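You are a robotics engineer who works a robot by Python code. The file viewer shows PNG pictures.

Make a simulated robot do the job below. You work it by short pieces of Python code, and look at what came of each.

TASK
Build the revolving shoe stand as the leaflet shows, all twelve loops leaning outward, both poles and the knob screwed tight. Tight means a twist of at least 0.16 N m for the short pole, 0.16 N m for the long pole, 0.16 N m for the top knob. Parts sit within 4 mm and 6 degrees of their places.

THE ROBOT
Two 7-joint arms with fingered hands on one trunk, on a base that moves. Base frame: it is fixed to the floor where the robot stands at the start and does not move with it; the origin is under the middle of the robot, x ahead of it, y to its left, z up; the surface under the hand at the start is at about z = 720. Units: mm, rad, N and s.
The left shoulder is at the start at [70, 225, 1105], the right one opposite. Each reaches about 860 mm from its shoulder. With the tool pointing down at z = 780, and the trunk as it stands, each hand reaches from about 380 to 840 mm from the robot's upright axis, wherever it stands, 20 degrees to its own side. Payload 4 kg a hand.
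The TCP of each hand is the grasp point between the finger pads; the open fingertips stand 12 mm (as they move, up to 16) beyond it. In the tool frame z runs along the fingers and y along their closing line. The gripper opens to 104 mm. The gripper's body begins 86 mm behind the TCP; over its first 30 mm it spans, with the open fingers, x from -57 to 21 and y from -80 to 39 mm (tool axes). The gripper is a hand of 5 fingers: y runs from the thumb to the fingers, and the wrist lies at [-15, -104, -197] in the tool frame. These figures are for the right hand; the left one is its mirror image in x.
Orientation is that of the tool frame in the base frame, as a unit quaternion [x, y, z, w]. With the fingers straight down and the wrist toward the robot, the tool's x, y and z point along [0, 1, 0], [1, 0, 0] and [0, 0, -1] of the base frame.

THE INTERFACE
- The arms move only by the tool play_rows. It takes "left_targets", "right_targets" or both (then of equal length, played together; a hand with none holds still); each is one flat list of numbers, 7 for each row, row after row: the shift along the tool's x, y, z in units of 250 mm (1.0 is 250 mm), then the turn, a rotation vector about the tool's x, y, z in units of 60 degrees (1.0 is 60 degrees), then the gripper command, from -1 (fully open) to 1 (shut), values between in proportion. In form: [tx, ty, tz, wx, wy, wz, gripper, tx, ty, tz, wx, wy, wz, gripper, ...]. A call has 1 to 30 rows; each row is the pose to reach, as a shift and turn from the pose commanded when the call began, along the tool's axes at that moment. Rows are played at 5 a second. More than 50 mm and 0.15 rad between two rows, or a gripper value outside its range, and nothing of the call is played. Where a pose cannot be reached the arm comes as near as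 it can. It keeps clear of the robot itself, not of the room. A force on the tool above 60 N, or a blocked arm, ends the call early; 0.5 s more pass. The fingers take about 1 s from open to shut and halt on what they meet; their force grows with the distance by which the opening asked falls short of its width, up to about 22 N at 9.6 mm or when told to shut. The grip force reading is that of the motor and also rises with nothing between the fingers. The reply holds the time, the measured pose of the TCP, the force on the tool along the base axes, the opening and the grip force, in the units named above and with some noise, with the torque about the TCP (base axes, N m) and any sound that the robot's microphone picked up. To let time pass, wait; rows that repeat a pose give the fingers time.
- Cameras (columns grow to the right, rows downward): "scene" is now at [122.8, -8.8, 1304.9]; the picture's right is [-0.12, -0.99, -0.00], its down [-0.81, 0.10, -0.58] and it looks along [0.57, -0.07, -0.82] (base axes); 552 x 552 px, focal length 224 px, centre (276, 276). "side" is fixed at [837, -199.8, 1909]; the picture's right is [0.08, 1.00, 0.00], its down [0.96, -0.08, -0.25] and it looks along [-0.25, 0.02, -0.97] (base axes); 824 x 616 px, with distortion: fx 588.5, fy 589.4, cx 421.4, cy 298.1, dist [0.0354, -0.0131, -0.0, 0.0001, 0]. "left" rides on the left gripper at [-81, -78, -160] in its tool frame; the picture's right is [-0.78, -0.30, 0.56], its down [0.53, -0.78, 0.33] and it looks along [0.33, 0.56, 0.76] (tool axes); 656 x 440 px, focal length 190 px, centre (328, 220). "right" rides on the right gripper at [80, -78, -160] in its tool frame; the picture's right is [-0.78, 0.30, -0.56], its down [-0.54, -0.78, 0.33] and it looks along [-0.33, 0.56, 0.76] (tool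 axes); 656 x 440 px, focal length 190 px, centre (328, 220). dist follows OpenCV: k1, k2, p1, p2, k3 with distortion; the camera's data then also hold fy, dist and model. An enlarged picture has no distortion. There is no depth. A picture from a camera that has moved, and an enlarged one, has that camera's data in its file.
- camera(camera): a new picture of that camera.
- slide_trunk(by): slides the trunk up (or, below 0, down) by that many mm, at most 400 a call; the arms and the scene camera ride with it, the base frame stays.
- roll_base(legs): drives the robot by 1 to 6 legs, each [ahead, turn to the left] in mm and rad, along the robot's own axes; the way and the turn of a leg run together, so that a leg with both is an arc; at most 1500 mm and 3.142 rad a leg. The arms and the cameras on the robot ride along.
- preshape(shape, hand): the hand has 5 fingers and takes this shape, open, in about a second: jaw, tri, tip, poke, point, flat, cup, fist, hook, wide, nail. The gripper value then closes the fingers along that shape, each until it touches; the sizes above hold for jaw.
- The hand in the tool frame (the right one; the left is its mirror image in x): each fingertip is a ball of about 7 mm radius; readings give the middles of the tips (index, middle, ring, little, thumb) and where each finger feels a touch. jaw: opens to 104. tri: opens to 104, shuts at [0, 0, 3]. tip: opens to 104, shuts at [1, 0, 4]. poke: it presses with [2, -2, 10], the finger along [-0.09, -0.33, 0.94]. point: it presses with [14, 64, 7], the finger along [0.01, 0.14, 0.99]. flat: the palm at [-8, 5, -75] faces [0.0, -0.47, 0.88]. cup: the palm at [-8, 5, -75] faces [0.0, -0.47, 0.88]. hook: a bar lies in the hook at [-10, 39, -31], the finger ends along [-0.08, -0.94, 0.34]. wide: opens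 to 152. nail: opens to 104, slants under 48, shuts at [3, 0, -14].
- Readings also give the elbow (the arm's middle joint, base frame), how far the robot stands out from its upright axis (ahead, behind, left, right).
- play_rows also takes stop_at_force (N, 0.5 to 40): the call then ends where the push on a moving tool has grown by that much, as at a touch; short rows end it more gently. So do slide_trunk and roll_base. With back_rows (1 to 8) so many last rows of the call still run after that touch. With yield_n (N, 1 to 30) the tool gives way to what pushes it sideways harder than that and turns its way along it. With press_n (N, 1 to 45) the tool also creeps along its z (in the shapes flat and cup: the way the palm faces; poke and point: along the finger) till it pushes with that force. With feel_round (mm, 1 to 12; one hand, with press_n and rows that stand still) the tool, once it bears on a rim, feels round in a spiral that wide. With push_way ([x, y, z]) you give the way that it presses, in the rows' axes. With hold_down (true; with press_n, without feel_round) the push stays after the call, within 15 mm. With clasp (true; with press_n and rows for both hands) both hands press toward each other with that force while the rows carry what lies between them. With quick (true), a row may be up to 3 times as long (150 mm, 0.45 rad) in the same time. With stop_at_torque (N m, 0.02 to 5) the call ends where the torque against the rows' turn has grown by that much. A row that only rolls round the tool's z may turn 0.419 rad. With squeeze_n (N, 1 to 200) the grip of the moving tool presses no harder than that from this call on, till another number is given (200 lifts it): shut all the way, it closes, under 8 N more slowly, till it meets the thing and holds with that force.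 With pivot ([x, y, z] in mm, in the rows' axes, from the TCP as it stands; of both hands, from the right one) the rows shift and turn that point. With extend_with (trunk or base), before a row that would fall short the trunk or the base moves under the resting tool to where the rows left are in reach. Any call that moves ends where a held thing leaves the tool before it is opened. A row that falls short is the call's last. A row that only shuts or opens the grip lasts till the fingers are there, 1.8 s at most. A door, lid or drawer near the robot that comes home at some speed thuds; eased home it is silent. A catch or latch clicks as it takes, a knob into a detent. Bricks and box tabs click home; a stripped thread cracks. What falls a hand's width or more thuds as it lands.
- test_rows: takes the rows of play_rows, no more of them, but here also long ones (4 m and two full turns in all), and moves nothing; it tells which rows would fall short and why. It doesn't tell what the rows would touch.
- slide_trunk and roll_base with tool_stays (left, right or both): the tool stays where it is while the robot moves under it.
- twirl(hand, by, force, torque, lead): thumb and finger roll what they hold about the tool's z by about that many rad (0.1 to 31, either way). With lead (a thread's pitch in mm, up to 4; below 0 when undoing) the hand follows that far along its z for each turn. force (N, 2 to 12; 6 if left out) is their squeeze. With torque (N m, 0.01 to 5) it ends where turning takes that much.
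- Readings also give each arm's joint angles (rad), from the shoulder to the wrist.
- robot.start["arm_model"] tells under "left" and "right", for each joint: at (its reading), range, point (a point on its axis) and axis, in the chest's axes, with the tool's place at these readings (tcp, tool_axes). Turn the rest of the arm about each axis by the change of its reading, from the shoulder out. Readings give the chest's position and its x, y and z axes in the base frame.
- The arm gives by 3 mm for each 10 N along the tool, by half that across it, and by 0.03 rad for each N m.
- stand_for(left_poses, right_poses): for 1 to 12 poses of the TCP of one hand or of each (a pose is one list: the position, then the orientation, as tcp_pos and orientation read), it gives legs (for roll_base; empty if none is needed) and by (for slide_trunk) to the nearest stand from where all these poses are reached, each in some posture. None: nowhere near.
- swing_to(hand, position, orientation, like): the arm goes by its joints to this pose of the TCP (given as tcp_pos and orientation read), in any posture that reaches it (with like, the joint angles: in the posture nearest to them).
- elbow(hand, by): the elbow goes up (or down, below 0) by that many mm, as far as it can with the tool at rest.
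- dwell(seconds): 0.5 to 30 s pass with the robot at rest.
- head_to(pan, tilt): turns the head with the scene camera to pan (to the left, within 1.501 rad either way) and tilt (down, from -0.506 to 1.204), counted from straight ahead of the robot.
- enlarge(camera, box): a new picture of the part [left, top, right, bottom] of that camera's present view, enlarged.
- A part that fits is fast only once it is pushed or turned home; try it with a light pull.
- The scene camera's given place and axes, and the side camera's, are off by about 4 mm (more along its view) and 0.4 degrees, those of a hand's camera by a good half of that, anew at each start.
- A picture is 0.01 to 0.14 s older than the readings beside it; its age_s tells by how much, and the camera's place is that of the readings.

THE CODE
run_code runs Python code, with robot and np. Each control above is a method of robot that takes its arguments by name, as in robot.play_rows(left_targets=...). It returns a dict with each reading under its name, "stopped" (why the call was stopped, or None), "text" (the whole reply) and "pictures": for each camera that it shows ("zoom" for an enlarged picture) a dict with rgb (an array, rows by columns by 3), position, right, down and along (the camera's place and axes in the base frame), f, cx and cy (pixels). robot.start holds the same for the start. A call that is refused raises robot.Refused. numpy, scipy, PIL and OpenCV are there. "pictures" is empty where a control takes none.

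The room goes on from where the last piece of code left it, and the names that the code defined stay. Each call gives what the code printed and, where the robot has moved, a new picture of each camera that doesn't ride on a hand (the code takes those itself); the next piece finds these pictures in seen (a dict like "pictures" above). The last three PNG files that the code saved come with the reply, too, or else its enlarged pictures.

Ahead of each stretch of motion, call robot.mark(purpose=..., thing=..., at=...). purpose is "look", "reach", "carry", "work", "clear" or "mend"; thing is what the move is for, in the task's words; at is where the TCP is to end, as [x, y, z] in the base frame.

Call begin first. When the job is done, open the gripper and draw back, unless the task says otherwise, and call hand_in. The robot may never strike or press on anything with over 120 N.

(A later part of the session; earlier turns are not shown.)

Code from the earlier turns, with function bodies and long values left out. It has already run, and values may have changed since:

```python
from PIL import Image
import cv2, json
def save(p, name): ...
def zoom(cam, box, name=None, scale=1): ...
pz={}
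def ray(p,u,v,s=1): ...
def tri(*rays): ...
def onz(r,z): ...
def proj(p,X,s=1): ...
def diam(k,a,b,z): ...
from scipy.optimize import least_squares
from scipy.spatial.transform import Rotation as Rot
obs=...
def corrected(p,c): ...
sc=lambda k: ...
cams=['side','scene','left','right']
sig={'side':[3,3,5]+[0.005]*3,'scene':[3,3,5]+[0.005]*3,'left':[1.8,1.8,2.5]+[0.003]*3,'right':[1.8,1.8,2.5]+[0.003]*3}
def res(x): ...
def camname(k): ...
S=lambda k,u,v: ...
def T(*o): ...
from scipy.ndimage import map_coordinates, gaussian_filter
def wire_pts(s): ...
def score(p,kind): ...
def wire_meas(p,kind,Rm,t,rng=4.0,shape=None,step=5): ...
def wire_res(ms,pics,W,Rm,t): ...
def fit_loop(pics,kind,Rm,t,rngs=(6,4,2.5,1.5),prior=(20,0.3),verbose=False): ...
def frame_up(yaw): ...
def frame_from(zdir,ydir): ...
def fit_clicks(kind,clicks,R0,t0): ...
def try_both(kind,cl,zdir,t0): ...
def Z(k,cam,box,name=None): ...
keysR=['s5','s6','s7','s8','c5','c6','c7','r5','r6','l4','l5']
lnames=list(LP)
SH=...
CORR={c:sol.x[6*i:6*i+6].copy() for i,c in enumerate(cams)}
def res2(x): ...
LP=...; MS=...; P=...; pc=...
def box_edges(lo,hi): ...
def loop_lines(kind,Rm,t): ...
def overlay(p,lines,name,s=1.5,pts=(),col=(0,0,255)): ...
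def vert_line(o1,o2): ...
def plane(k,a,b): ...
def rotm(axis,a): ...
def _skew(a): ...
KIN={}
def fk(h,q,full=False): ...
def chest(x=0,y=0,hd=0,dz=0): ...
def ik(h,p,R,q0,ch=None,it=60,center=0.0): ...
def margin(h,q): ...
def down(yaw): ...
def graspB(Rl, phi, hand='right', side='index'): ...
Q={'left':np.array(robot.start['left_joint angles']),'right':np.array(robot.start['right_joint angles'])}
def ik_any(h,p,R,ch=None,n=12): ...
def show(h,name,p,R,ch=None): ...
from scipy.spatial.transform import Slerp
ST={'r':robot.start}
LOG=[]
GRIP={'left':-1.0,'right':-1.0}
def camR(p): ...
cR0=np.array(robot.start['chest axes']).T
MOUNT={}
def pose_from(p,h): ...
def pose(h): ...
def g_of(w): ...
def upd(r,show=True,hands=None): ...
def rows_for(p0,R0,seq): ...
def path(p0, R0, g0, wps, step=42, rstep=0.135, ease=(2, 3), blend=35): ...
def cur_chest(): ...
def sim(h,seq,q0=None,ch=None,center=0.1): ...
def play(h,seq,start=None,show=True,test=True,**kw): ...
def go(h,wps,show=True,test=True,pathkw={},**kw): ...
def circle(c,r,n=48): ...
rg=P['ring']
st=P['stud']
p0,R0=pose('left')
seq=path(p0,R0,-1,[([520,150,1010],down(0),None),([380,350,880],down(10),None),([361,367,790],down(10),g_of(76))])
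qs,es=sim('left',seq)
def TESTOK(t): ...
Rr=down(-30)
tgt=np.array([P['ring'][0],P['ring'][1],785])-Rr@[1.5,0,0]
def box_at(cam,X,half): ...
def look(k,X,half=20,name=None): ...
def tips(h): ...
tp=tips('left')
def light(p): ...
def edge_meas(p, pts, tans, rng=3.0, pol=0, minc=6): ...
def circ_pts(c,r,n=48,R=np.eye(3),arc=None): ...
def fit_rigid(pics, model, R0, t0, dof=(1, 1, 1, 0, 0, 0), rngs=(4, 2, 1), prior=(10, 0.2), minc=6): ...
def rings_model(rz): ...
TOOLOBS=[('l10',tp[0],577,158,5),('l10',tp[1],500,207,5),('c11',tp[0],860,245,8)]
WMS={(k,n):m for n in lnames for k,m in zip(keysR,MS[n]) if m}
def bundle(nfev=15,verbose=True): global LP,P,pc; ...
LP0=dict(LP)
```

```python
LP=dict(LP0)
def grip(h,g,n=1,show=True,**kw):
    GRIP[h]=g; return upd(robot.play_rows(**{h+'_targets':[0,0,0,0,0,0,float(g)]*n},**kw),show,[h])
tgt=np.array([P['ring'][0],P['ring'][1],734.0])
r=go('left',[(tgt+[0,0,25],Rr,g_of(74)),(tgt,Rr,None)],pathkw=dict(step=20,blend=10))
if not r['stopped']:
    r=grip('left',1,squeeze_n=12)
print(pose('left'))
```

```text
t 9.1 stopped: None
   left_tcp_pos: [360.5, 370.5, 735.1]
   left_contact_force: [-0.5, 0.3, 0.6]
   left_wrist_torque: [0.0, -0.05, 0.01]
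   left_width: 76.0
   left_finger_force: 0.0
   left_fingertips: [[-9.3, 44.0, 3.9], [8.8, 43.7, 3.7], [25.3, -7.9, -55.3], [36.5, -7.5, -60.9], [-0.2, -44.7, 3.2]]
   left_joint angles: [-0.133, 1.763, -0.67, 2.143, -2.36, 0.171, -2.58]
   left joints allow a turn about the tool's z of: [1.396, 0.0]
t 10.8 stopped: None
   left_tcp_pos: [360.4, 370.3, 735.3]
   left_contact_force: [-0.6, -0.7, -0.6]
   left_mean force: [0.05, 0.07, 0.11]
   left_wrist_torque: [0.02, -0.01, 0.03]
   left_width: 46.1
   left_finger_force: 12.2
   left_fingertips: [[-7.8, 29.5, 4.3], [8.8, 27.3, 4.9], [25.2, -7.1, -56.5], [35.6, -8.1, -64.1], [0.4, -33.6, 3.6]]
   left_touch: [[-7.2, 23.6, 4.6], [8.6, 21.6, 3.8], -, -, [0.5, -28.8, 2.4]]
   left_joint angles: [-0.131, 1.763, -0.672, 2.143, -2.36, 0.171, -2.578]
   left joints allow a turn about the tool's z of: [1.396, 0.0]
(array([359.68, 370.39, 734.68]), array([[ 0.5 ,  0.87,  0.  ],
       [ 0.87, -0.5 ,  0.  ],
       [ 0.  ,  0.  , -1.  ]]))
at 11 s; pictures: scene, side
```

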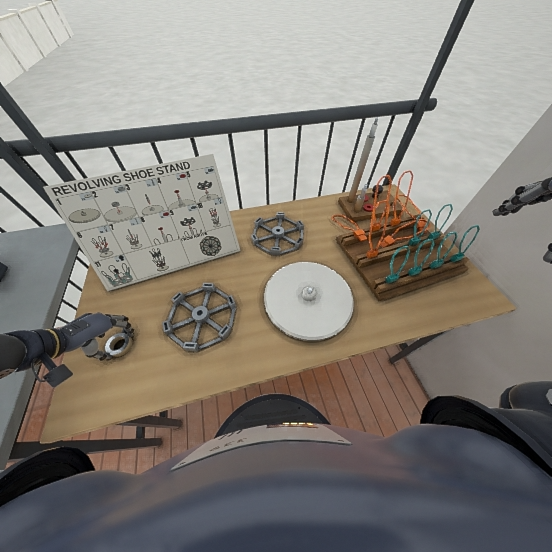

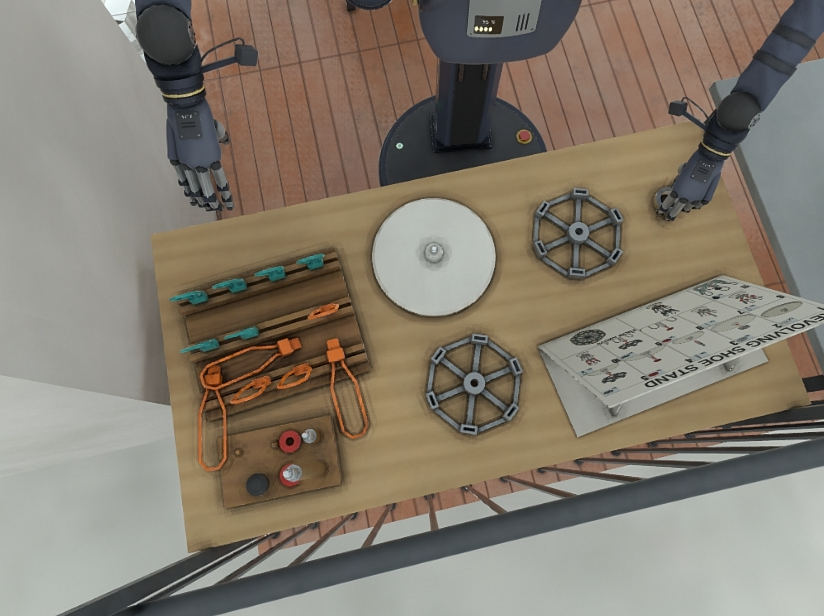

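```python
tp=tips('left')
look('l11',np.r_[tp[[0,4]],[P['ring']]],15); overlay(pc['l11'],circle(P['ring'],28)+circle(P['ring'],18.5),'a.png',2,pts=tp)
look('c12',np.r_[tp[[0,4]],[P['ring']]],12); overlay(pc['c12'],circle(P['ring'],28)+circle(P['ring'],18.5),'b.png',2,pts=tp)
```

```text
at 11 s; pictures: a.png, b.png
```

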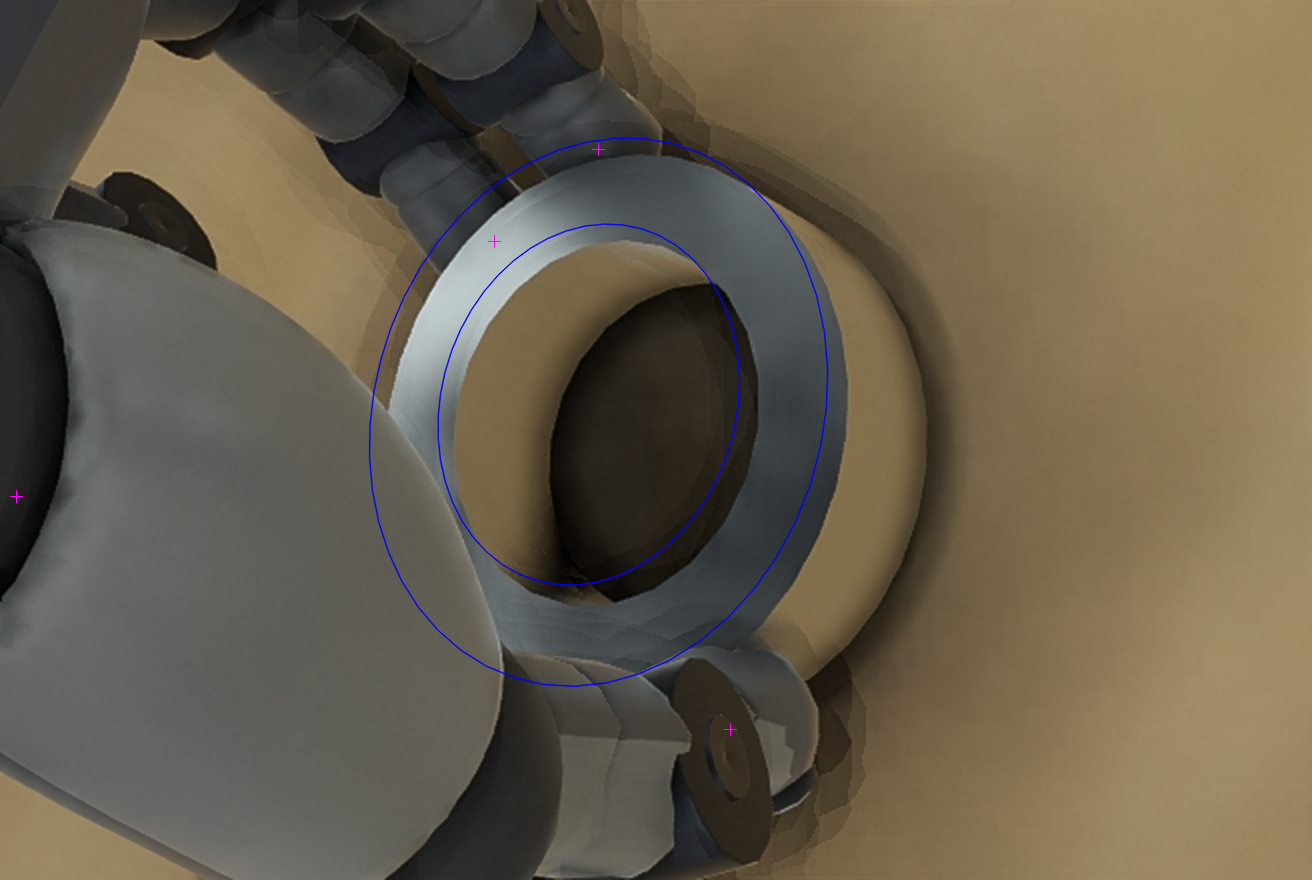

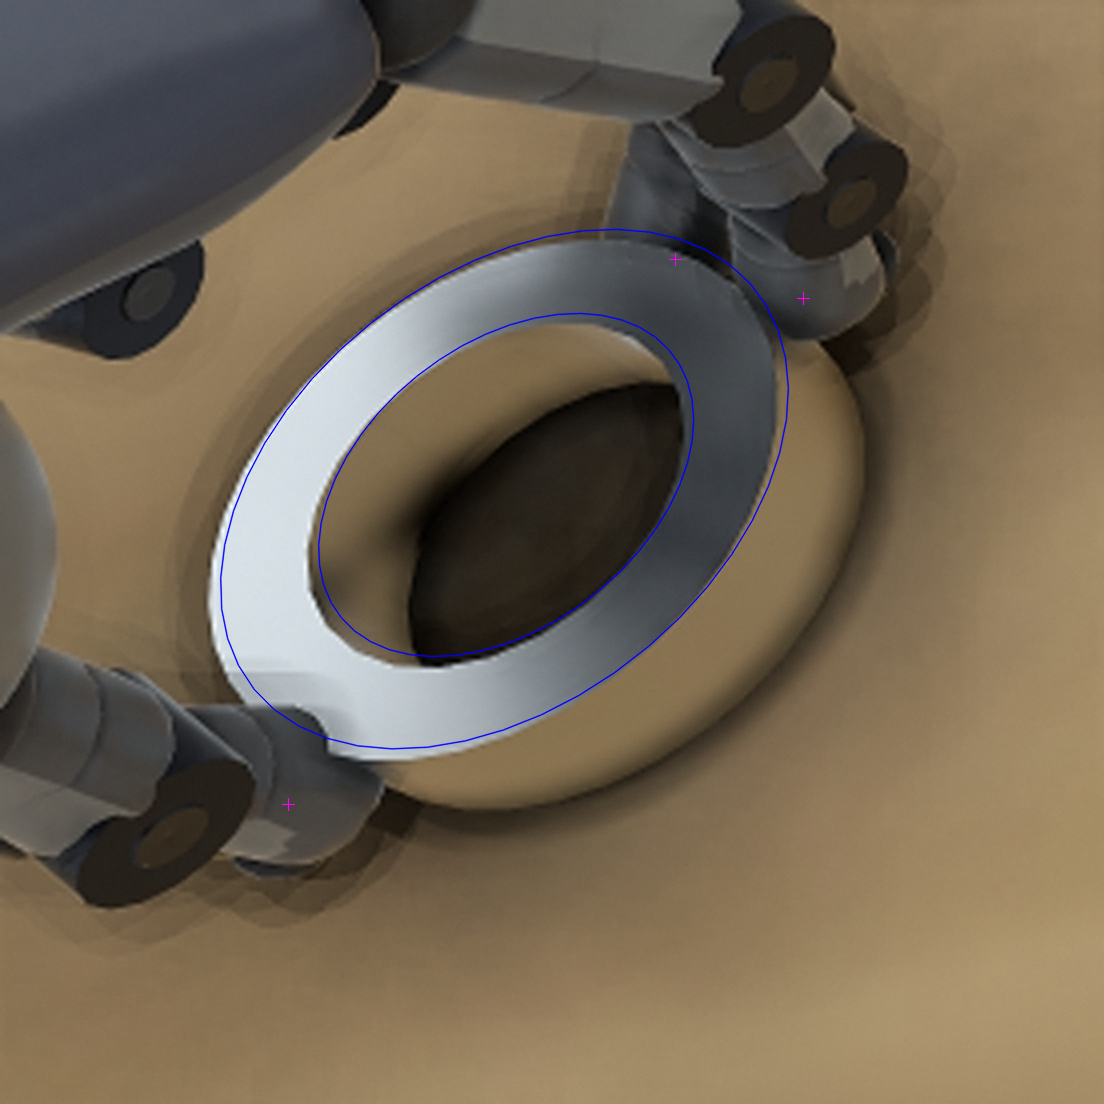

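```python
ringm=rings_model([(27.9,0),(18.4,0)])
Ro,to,info=fit_rigid([pc['l11'],pc['c12']],ringm,np.eye(3),P['ring']+[-1,0,0],dof=(1,1,1,1,1,0),rngs=(4,2,1)); print(to,Ro[:,2],info)
p0,R0=pose('left'); off=R0.T@(to-p0); print('in hand',off)
Rb=down(-40); top=np.array([P['stud'][0],P['stud'][1],787.0]); tgt=top-Rb@off
robot.mark(purpose='carry',thing='ring',at=(tgt-[0,0,30]).round().tolist())
r=go('left',[(p0+[0,-5,70],Rr,None),(tgt+[0,60,50],Rb,None),(tgt+[0,0,30],Rb,None),(tgt,Rb,None)],pathkw=dict(blend=20))
p0,R0=pose('left'); c=p0+R0@off; print(p0,c)
look('l12',[c,c-[0,0,45]],30); look('c13',[c,c-[0,0,45]],16); look('s12',[c,c-[0,0,45]],30)
Ro,to,info=fit_rigid([pc['l12'],pc['c13']],ringm,np.eye(3),c,dof=(1,1,1,1,1,0),rngs=(4,2,1)); print(to,Ro[:,2],info)
L=circle(to,28)+circle(to,18.4)+circle(P['stud'],4.6)+circle(P['stud']-[0,0,16],17.7)+circle(P['stud']-[0,0,36],17.7)
overlay(pc['l12'],L,'a.png',2);overlay(pc['c13'],L,'b.png',2);overlay(pc['s12'],L,'c.png',1.5)
```

```text
[360.28 372.13 736.2 ] [-0.   -0.01  1.  ] {'n': [39, 93], 'inl': 0.81, 'med': 0.08}
in hand [ 1.81 -0.34 -1.52]
t 15.2 stopped: None
   left_tcp_pos: [443.7, -144.6, 787.2]
   left_contact_force: [-0.5, -0.3, -1.1]
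   left_wrist_torque: [-0.03, -0.01, 0.04]
   left_width: 43.7
   left_finger_force: 12.0
   left_fingertips: [[-9.7, 27.5, 4.5], [8.8, 27.3, 4.9], [25.1, -4.3, -64.6], [37.2, -4.7, -70.7], [-1.3, -33.5, 2.9]]
   left_touch: [[-7.7, 24.1, 3.2], [6.7, 22.0, 4.5], -, -, [0.0, -29.2, 2.8]]
   left_joint angles: [1.03, 0.11, -1.407, 1.773, -2.581, 1.328, -2.26]
   left joints allow a turn about the tool's z of: [0.698, -1.571]
[ 443.22 -144.57  787.4 ] [ 444.12 -142.96  788.92]
[ 442.34 -143.33  788.51] [ 0.01 -0.01  1.  ] {'n': [78, 58], 'inl': 0.71, 'med': 0.18}
at 15 s; pictures: scene, side, a.png, b.png, c.png
```

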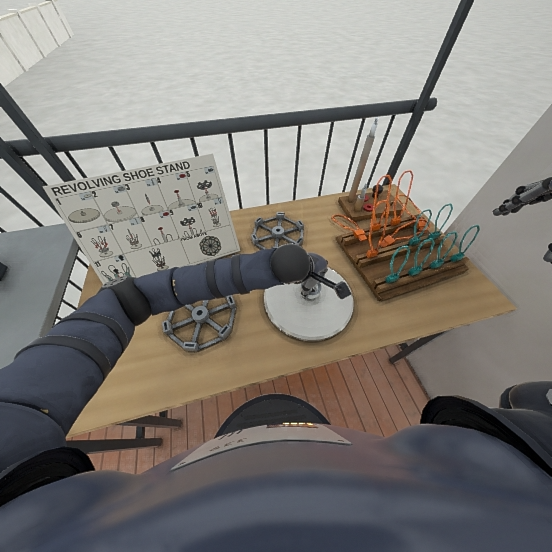

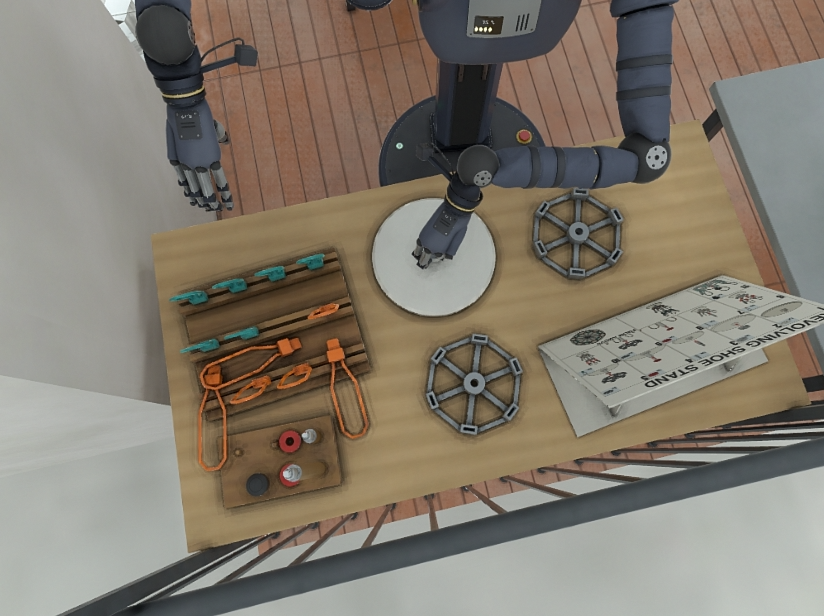

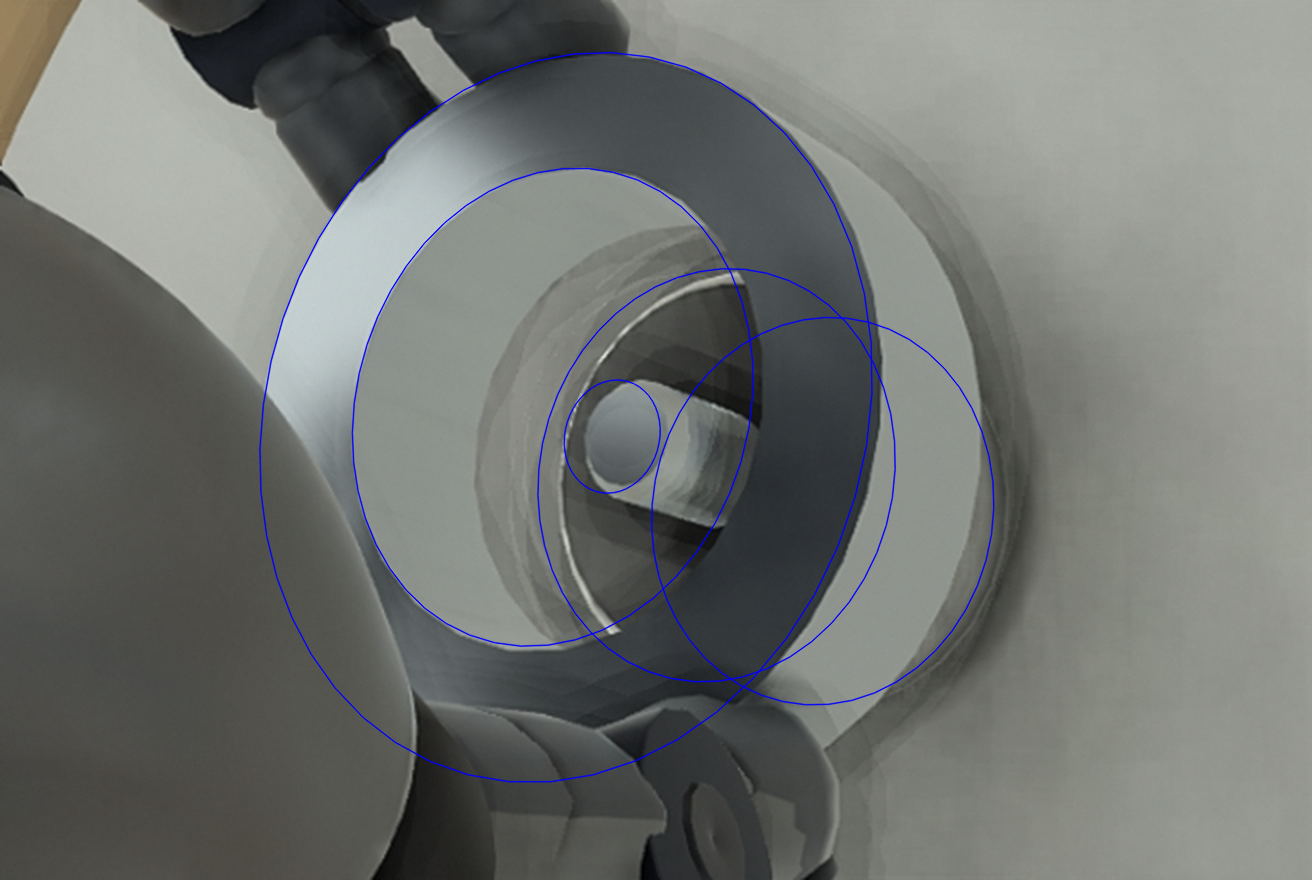

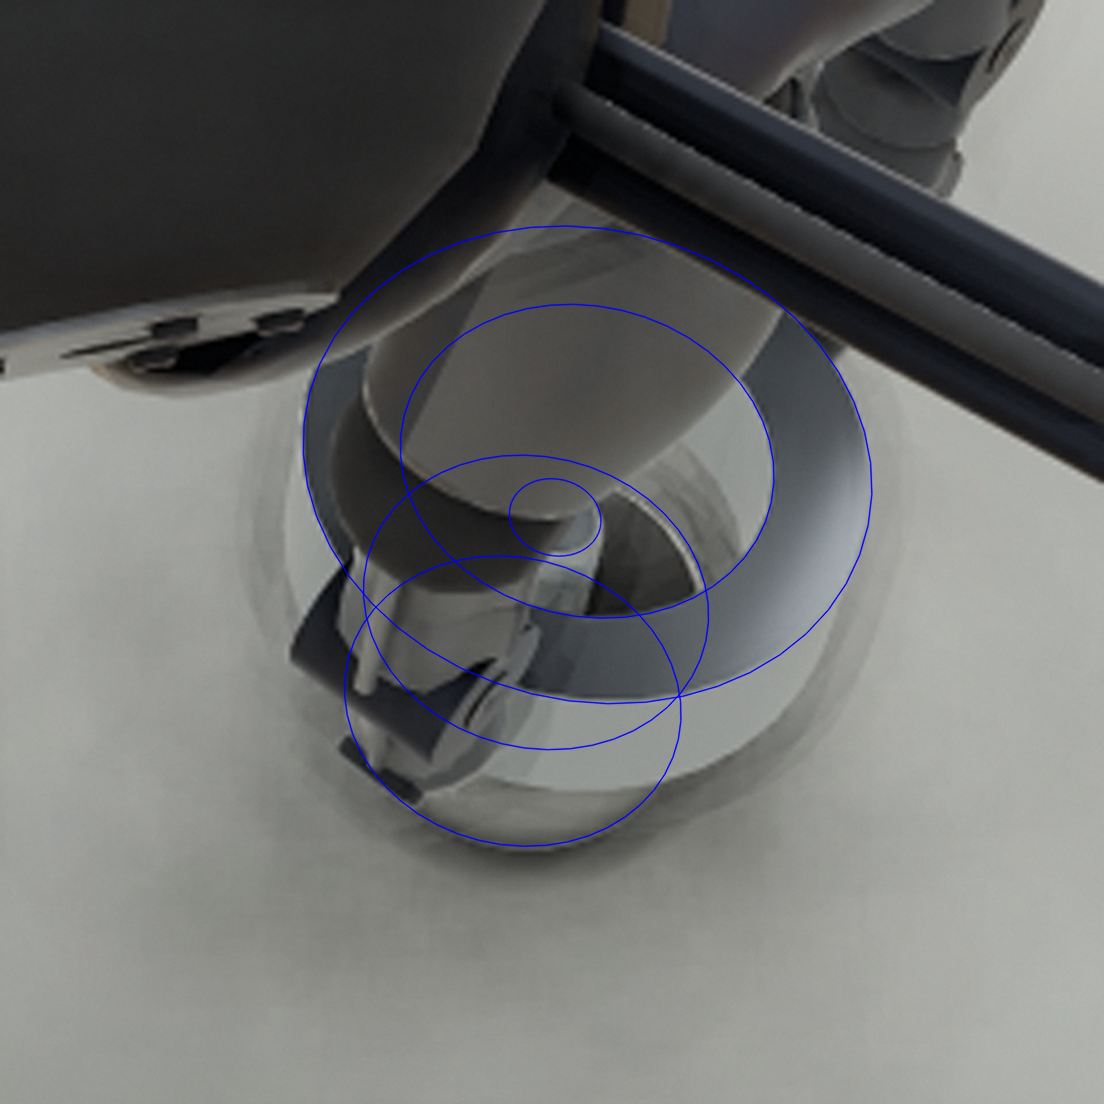

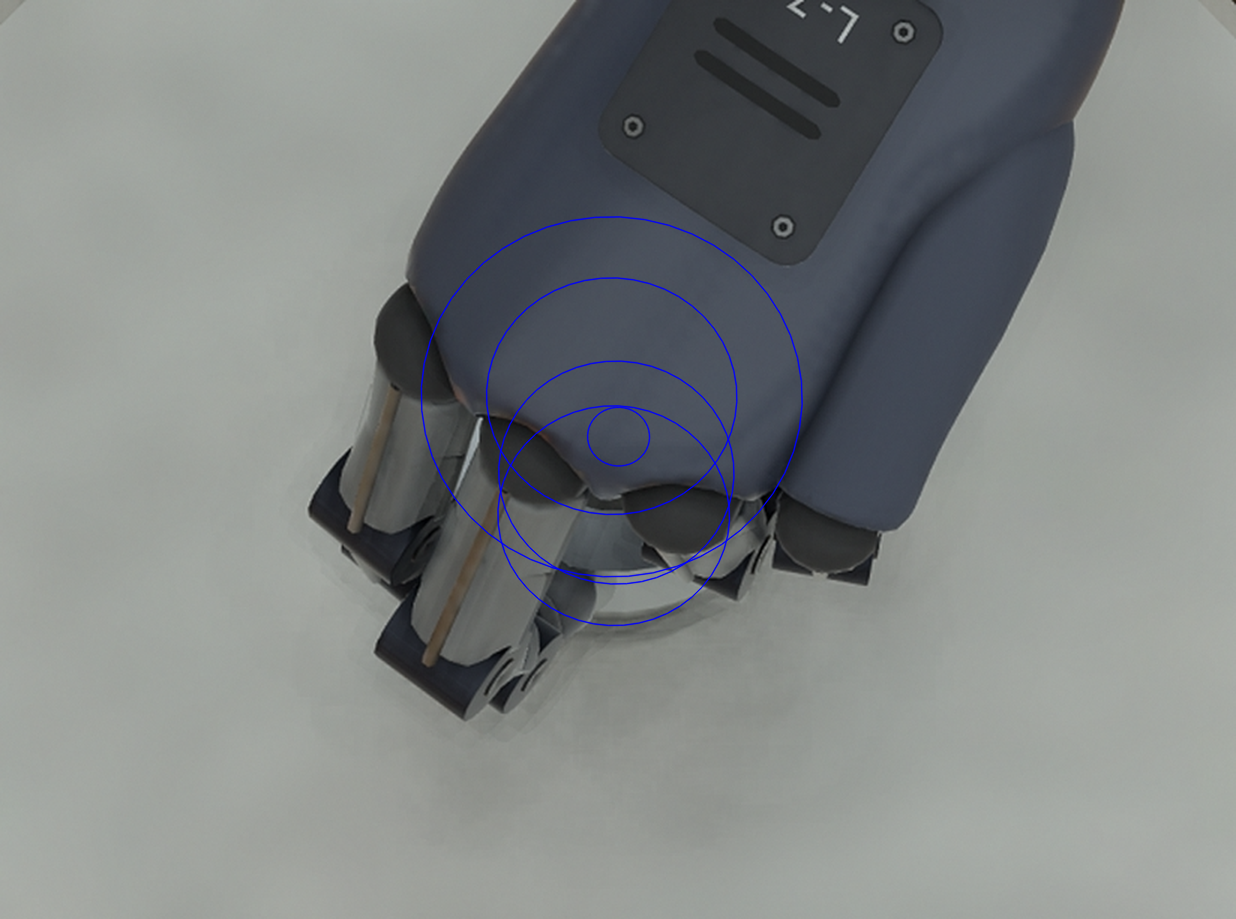

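```python
obs['stud'].append(('l12',626,438)); bundle(); LP=dict(LP0)
Ro,to,info=fit_rigid([pc['l12'],pc['c13']],ringm,np.eye(3),to,dof=(1,1,1,1,1,0),rngs=(2,1,1)); print(to,Ro[:,2],info)
p0,R0=pose('left'); d=P['stud']-to; d[2]=0; print('shift',d)
zend=P['stud'][2]-36+18-1.5   # ring top a little below its seat
dz=zend-to[2]
seq=[(p0+d+[0,0,-4],R0,1),(p0+d+[0,0,-8],R0,1)]+[(p0+d+[0,0,z],R0,1) for z in np.linspace(-12,dz,6)]
r=play('left',seq,(p0,R0),stop_at_force=4)
p1,R1=pose('left'); print(p1-p0, 'ring top',to[2]+p1[2]-p0[2])
look('l13',[P['stud']-[0,0,20]],45,'a.png');
```

```text
rms 0.38840904820782074
side [-0.09  3.71 -3.62] [ 0.05 -0.06 -0.13]
scene [ 0.54 -1.01  1.12] [ 0.13 -0.05 -0.18]
left [-0.44  0.97  0.92] [-0.25  0.07  0.12]
right [-2.97  1.64 -0.49] [-0.05  0.01  0.33]
ring [360.71 371.24 736.94] [-0.29  0.47 -0.1 ]
stud [ 443.09 -142.03  774.41] [-0.97  0.16 -0.68]
Bhub [419.07 166.95 745.85] [-0.49  0.41 -0.13]
Ahub [717.25 -85.49 745.48] [-0.61 -0.15 -0.22]
shorttop [ 794.61 -401.86  853.39] [-0.9  -0.44 -0.08]
knobtop [ 871.28 -503.8   790.35] [-1.03 -0.58 -0.04]
sd stud [0.68 0.51 1.09]
[ 441.28 -142.89  789.27] [-0.01 -0.01  1.  ] {'n': [76, 55], 'inl': 0.91, 'med': 0.07}
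shift [1.81 0.86 0.  ]
t 17.7 stopped: stopped in row 8 (left hand): the force on the tool changed by as much as was asked; the commanded pose now lies on the row's line, as far along as the tool got
   left_tcp_pos: [445.9, -144.3, 755.3]
   left_contact_force: [-0.1, -0.6, 0.9]
   left_wrist_torque: [0.02, 0.08, -0.01]
   left_width: 43.8
   left_finger_force: 11.6
   left_fingertips: [[-9.7, 27.5, 4.5], [8.8, 27.3, 4.9], [25.1, -4.3, -64.6], [37.2, -4.7, -70.7], [-1.3, -33.5, 2.9]]
   left_touch: [[-8.4, 22.9, 4.0], [9.4, 22.3, 4.3], -, -, [0.5, -30.0, 3.1]]
   left_joint angles: [0.99, 0.12, -1.45, 1.73, -2.628, 1.257, -2.255]
   left joints allow a turn about the tool's z of: [0.698, -1.396]
   stopped in row 8 (left hand): the force on the tool changed by as much as was asked; the commanded pose now lies on the row's line, as far along as the tool got
[  2.36   1.19 -32.93] ring top 756.3444753132329
at 18 s; pictures: scene, side, a.png
```

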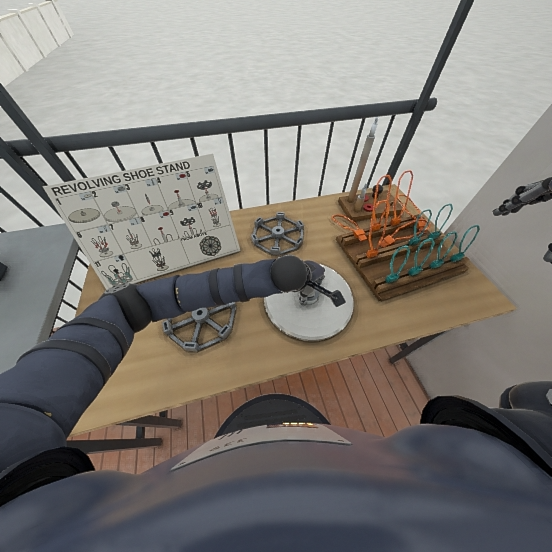

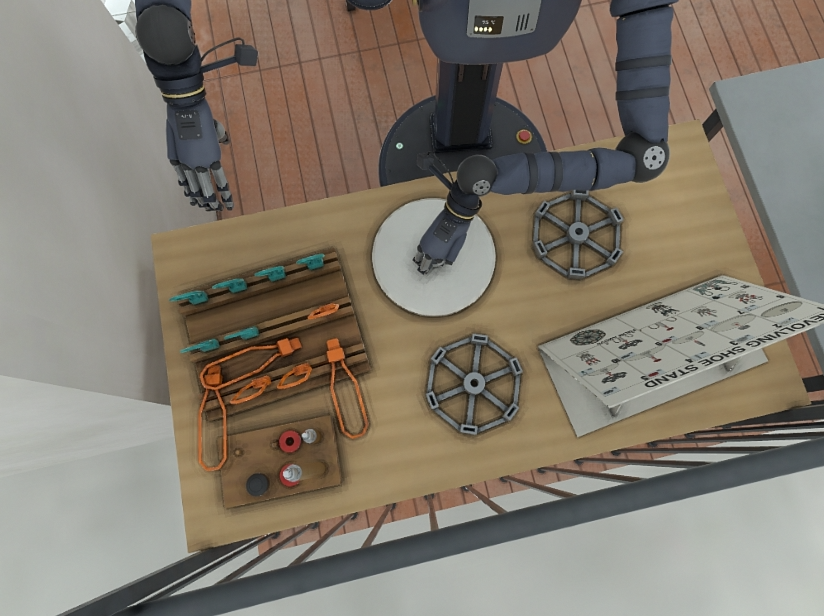

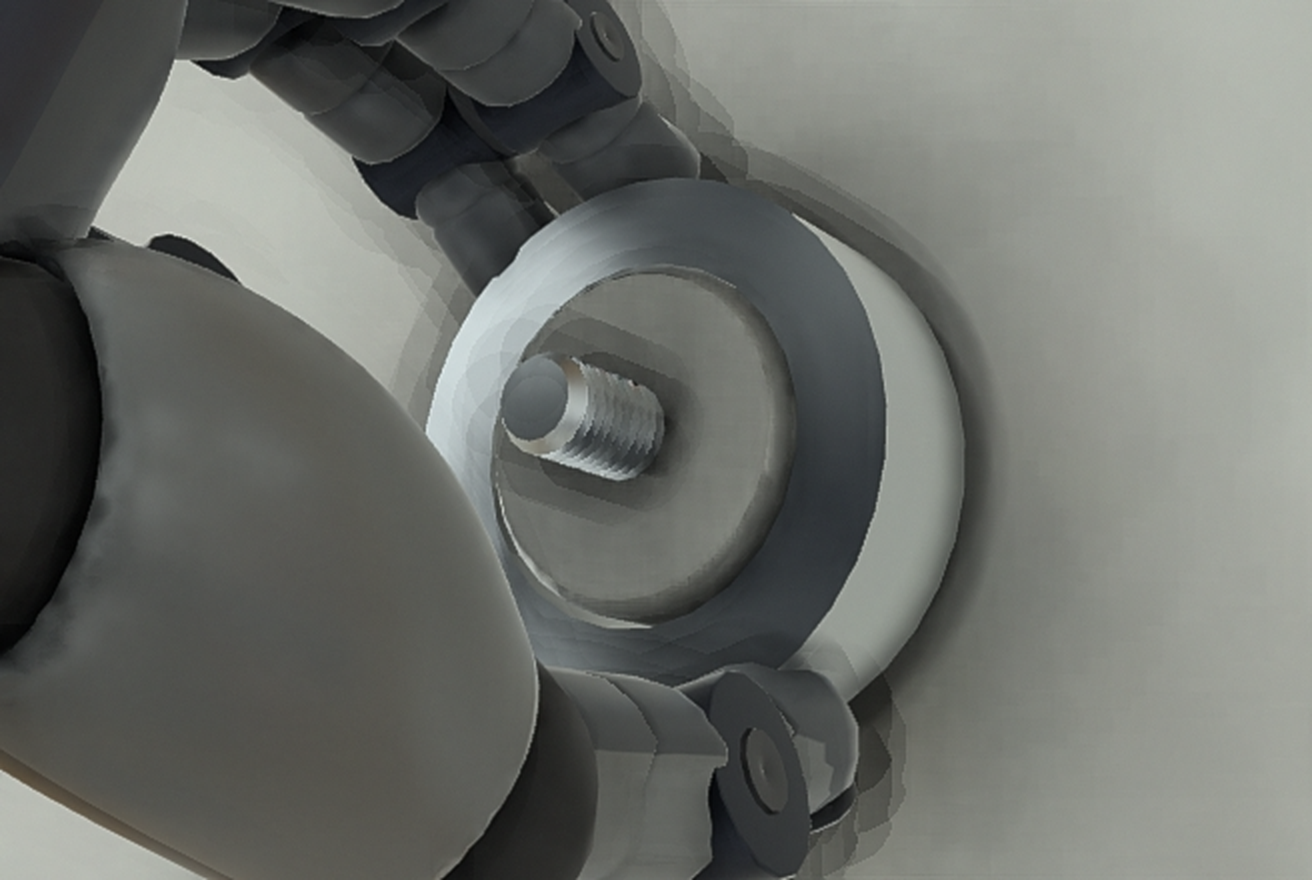

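```python
def release_go(h,w,wps,pathkw={},**kw):
    p0,R0=pose(h); g=g_of(w); seq=[(p0,R0,g)]+path(p0,R0,g,wps,**pathkw); return play(h,seq,(p0,R0),**kw)
p0,R0=pose('left')
robot.mark(purpose='clear',thing='ring',at=[380,150,860])
r=release_go('left',72,[(p0+[0,0,60],None,None),([380,150,860],down(-50),None)],pathkw=dict(blend=25))
robot.mark(purpose='reach',thing='short pole',at=[795,-402,825])
upd(robot.preshape(shape='tip',hand='right'),True,['right'])
tp=tips('right'); pR,RR=pose('right')
look('l14',[pR,pR+[-100,0,200]],25,'a.png'); look('c14',[pR+[60,0,0],pR+[-20,0,100]],15,'b.png'); look('r14',[pR+[60,0,0],pR+[-60,0,0]],25,'c.png');
```

```text
t 21.6 stopped: None
   left_tcp_pos: [378.4, 149.0, 862.7]
   left_contact_force: [0.6, 0.8, 0.0]
   left_wrist_torque: [-0.01, 0.01, 0.01]
   left_width: 73.2
   left_finger_force: 0.1
   left_fingertips: [[-9.4, 43.4, 4.2], [8.2, 43.0, 5.2], [24.5, -7.2, -54.6], [36.7, -8.1, -62.4], [-0.2, -43.2, 3.2]]
   left_joint angles: [1.044, 1.175, -1.182, 2.447, -2.018, 1.054, -2.738]
   left joints allow a turn about the tool's z of: [0.175, -0.175]
t 22.5 stopped: None
   right_tcp_pos: [368.5, -486.9, 1023.9]
   right_contact_force: [0.6, 0.3, -0.1]
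   right_wrist_torque: [0.03, 0.02, 0.02]
   right_width: 103.2
   right_finger_force: 0.1
   right_fingertips: [[0.6, 57.8, 3.4], [-8.7, -3.0, -43.1], [-24.1, -7.9, -50.4], [-36.9, -9.1, -55.4], [1.0, -58.9, 2.3]]
   right_joint angles: [0.777, 2.19, -0.745, 2.084, 1.962, -0.829, 0.077]
at 22 s; pictures: scene, side, a.png, b.png, c.png
```

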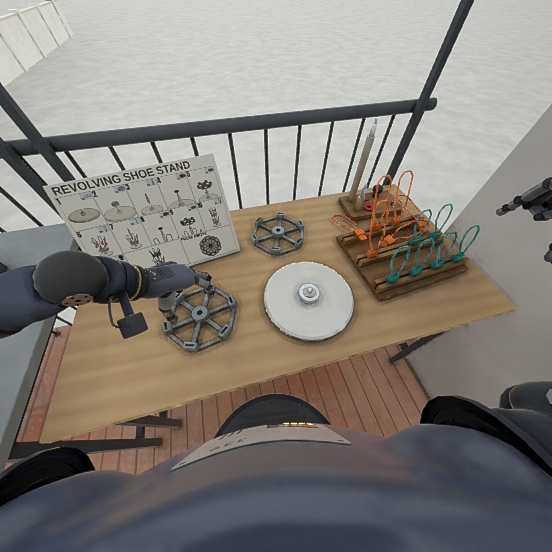

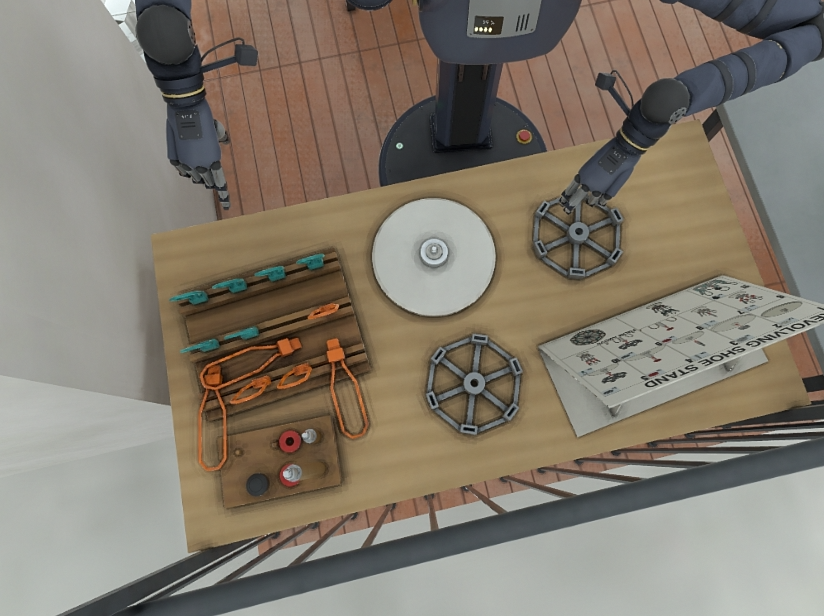

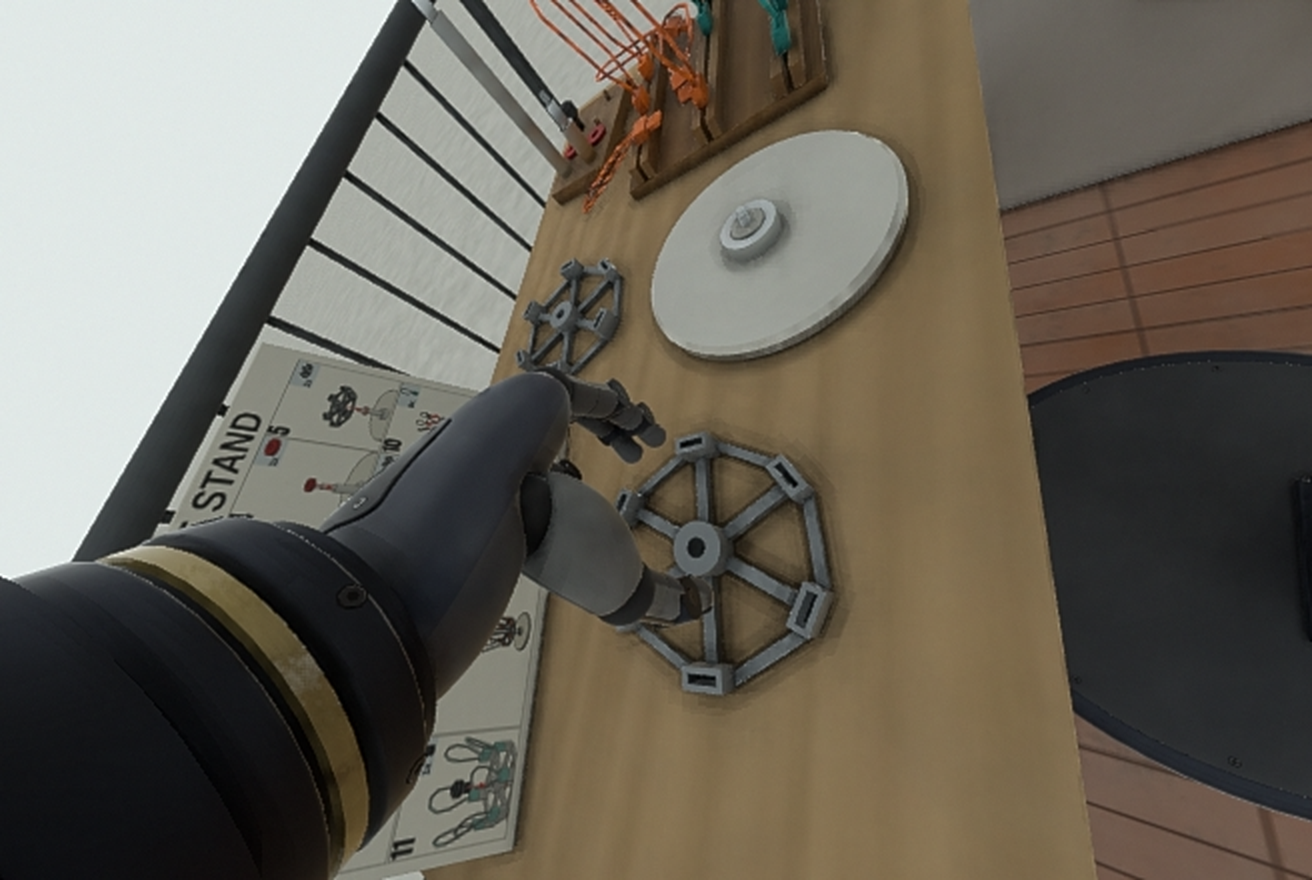

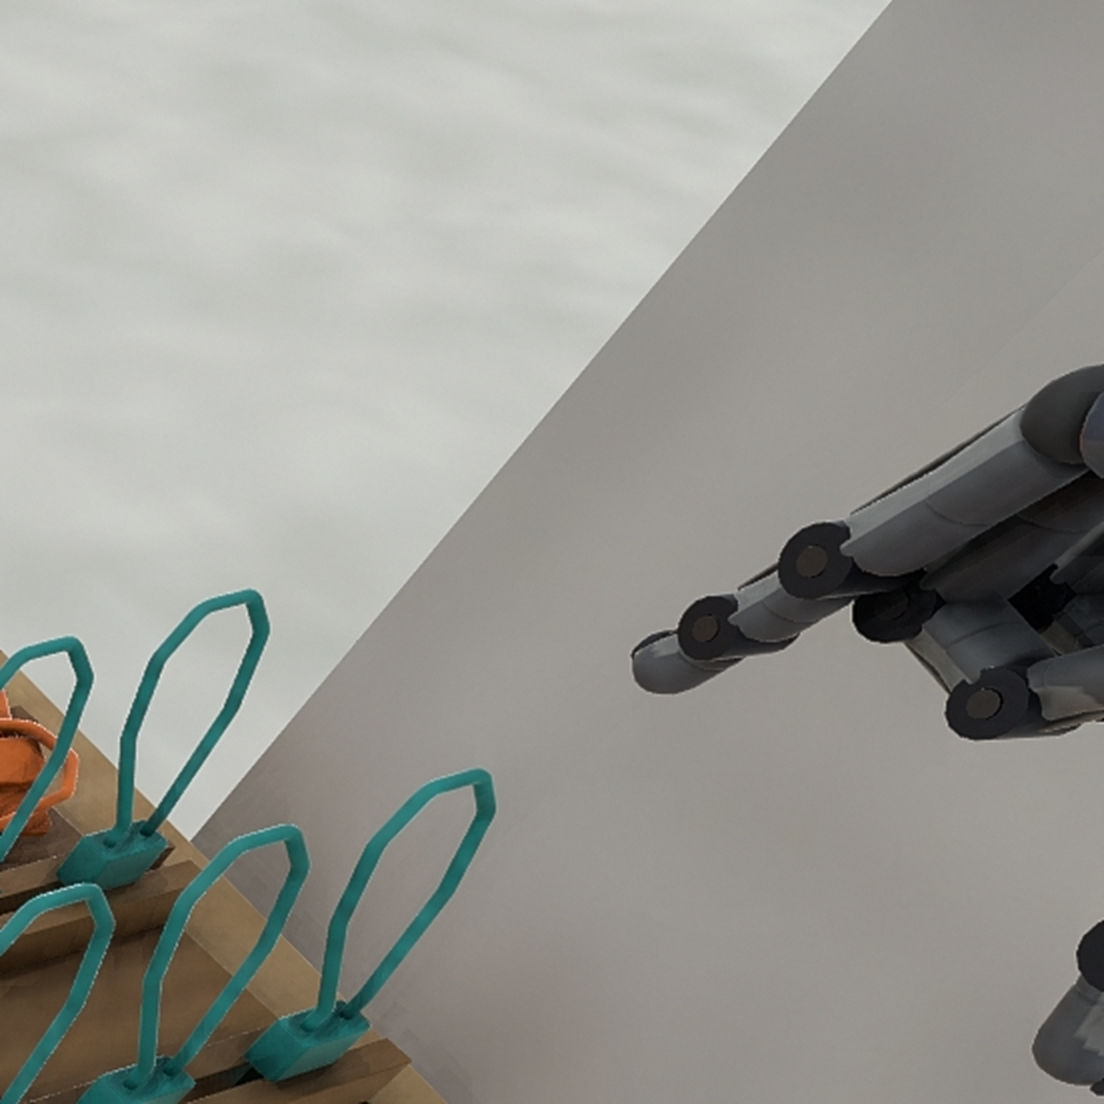

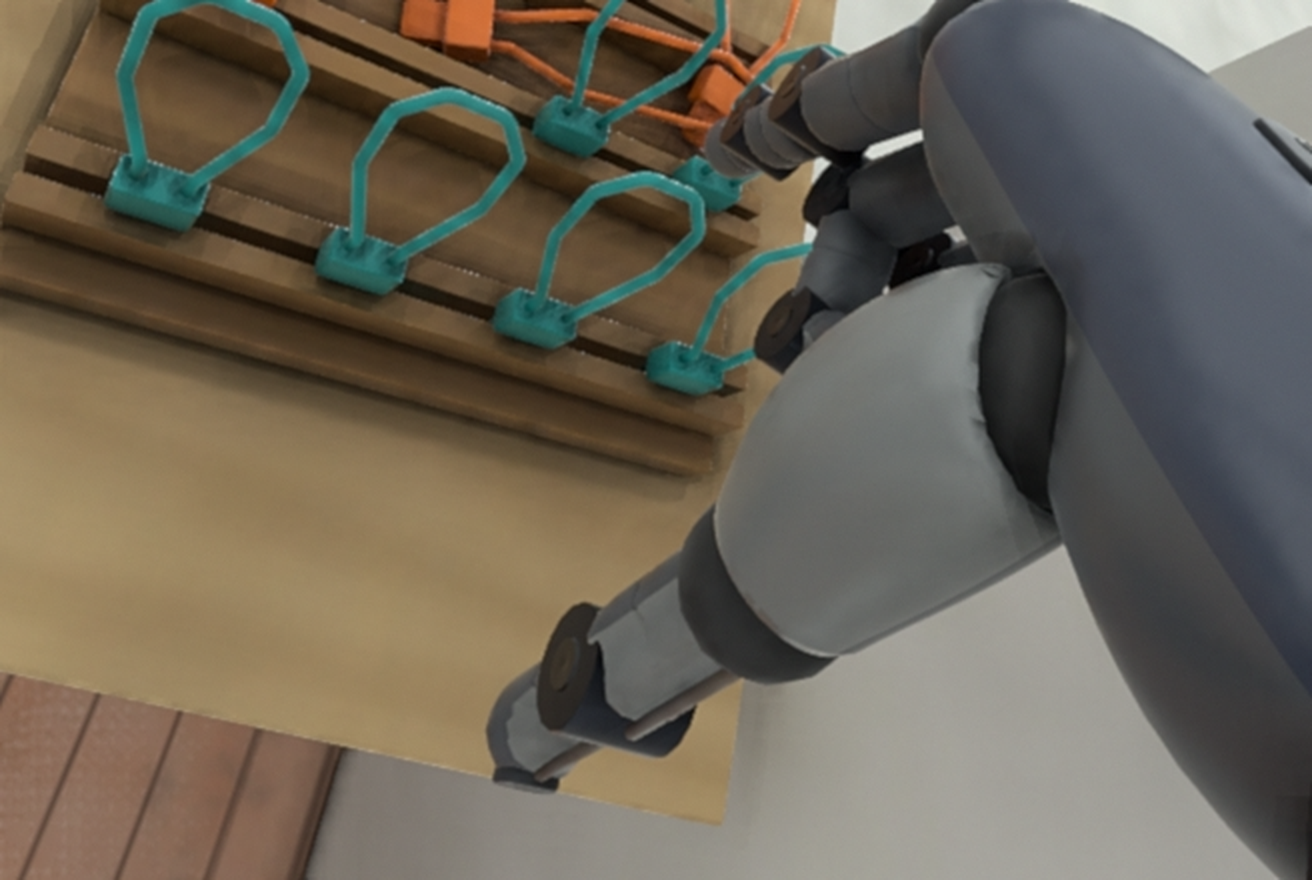

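```python
toR=lambda X:RR.T@(X-pR)
for n,o in {'iDIP':[('c14',706,628),('r14',737,122)],'iPIP':[('c14',811,560),('r14',788,98)],'mPIP':[('c14',893,610),('r14',815,195)],'mDIP':[('c14',984,704),('r14',785,328)],'iTip':[('c14',662,665),('r14',732,152)],'tTip':[('c14',1075,1045),('r14',530,722)]}.items():
    X,e=T(*o); print(n,toR(X),e)
def toL(k,X):
    p,R=pose_from(pz[k],'left'); return R.T@(X-p)*[-1,1,1]
for n,o in {'tIP':[('c11',208,812),('l10',707,708)],'iDIP':[('c11',855,207),('l10',552,90)],'iPIP':[('c11',757,147),('l10',468,25)],'rDIP':[('c11',266,339),('l10',315,281)],'iMCP':[('c11',445,90),('s11',703,390)]}.items():
    X,e=T(*o); print('L78',n,toL('l10',X),e)
for n,o in {'tIP':[('c12',168,838),('l11',727,762)],'iDIP':[('c12',852,202),('l11',573,12)],'rDIP':[('c12',148,292),('l11',160,224)]}.items():
    X,e=T(*o); print('L46',n,toL('l11',X),e)
# hand model (right hand, tool frame): capsules (a,b,r)
def hand_caps(w,shape='tip'):
    y=w/2+7; f=1-w/104
    C=[]
    ix=[np.array([7,27,-76]),np.array([4,30+0.3*y+6,-40+2*f]),np.array([2,0.72*y+14,-15+2*f]),np.array([1,y,3.5])]
    C+=[(ix[0],ix[1],9),(ix[1],ix[2],8),(ix[2],ix[3],7.5)]
    th=[np.array([4,-40,-95]),np.array([1,-22-0.42*y,-48]),np.array([0,-12-0.82*y,-19]),np.array([0,-y,3])]
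    C+=[(th[0],(th[0]+th[1])/2,17),((th[0]+th[1])/2,th[1],14),(th[1],th[2],9.5),(th[2],th[3],8.5)]
    for x,dz,dy in((-10,0,0),(-27,-5,-5),(-43,-10,-12)):
        m=[np.array([x,31+dy,-74+dz]),np.array([x,36+dy-6*f,-31+dz]),np.array([x*.92,9+dy-6*f,-27+dz-6*f]),np.array([x*.88,-4+dy/2,-43+dz-10*f])]
        C+=[(m[0],m[1],9),(m[1],m[2],8),(m[2],m[3],7.5)]
    for x in(5,-17,-41): C.append((np.array([x*0.8-2,-48,-116]),np.array([x,20,-80]),16))
    wr=np.array([-15,-104,-197.]); a=np.array([0,.6,.8])
    C+=[(wr,wr,42),(wr+a*40,wr+a*72,33),(wr+a*72,wr+a*105,27),(np.array([84,-84,-169.]),np.array([84,-84,-169.]),21),(np.array([84,-84,-169.]),wr+a*45,8),(np.array([84,-98,-185.]),np.array([40,-100,-190.]),6)]
    return [(np.array(a,float),np.array(b,float),r) for a,b,r in C]
def caps_spheres(C,ds=7):
    out=[]
    for a,b,r in C:
        n=max(1,int(np.linalg.norm(b-a)/max(ds,r*0.6))+1)
        out+=[np.r_[a+(b-a)*t,r] for t in (np.linspace(0,1,n+1) if n>1 or np.linalg.norm(b-a)>1 else [0])]
    return np.array(out)
def hand_spheres(h,w):
    s=caps_spheres(hand_caps(w))
    if h=='left': s[:,0]*=-1
    return s
def draw_spheres(p,Sx,name,s=1.5):
    im=np.array(Image.fromarray(p['rgb']).resize((int(p['rgb'].shape[1]*s),int(p['rgb'].shape[0]*s)),Image.LANCZOS))
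    for x in Sx:
        d=x[:3]-p['position']
        if d@p['along']<x[3]+10: continue
        u=np.cross(d,[0.1,0.2,1]);u/=np.linalg.norm(u);v=np.cross(d/np.linalg.norm(d),u); a=np.linspace(0,2*np.pi,20)
        uv=proj(p,x[:3]+x[3]*(np.outer(np.cos(a),u)+np.outer(np.sin(a),v)),s)
        if abs(uv).max()<1e4: cv2.polylines(im,[uv.astype(np.int32)],True,(0,255,0),1)
    Image.fromarray(im).save(name)
Sx=hand_spheres('right',103); Sx[:,:3]=Sx[:,:3]@RR.T+pR
Z('s14','side',[115,0,275,220]); draw_spheres(pc['s14'],Sx,'a.png'); draw_spheres(pc['r14'],Sx,'b.png',2)
pL,RL=pose('left'); Sx=hand_spheres('left',73); Sx[:,:3]=Sx[:,:3]@RL.T+pL
Z('c15','scene',[30,215,230,375]); draw_spheres(pc['c15'],Sx,'c.png',2)
```

```text
iDIP [ 11.01  52.3  -10.65] [0.8, 0.8]
iPIP [ 14.05  44.2  -33.68] [1.5, 1.5]
mPIP [  1.06  32.25 -29.75] [0.9, 0.9]
mDIP [ -2.76   7.5  -25.72] [0.4, 0.4]
iTip [ 1.88 59.23  5.87] [0.8, 0.8]
tTip [  3.95 -58.41   2.99] [0.5, 0.5]
L78 tIP [  8.31 -49.75 -17.78] [0.1, 0.1]
L78 iDIP [ 15.45  48.93 -10.92] [0.1, 0.1]
L78 iPIP [ 17.68  46.93 -36.49] [0.1, 0.1]
L78 rDIP [  5.55  -1.52 -66.16] [1.5, 1.5]
L78 iMCP [ 11.64  30.84 -78.67] [0.7, 0.7]
L46 tIP [  7.13 -41.11 -16.23] [0.7, 0.7]
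L46 iDIP [15.34 38.03 -8.53] [0.9, 0.9]
L46 rDIP [  3.17  -1.07 -66.51] [0.0, 0.0]
at 22 s; pictures: a.png, b.png, c.png
```

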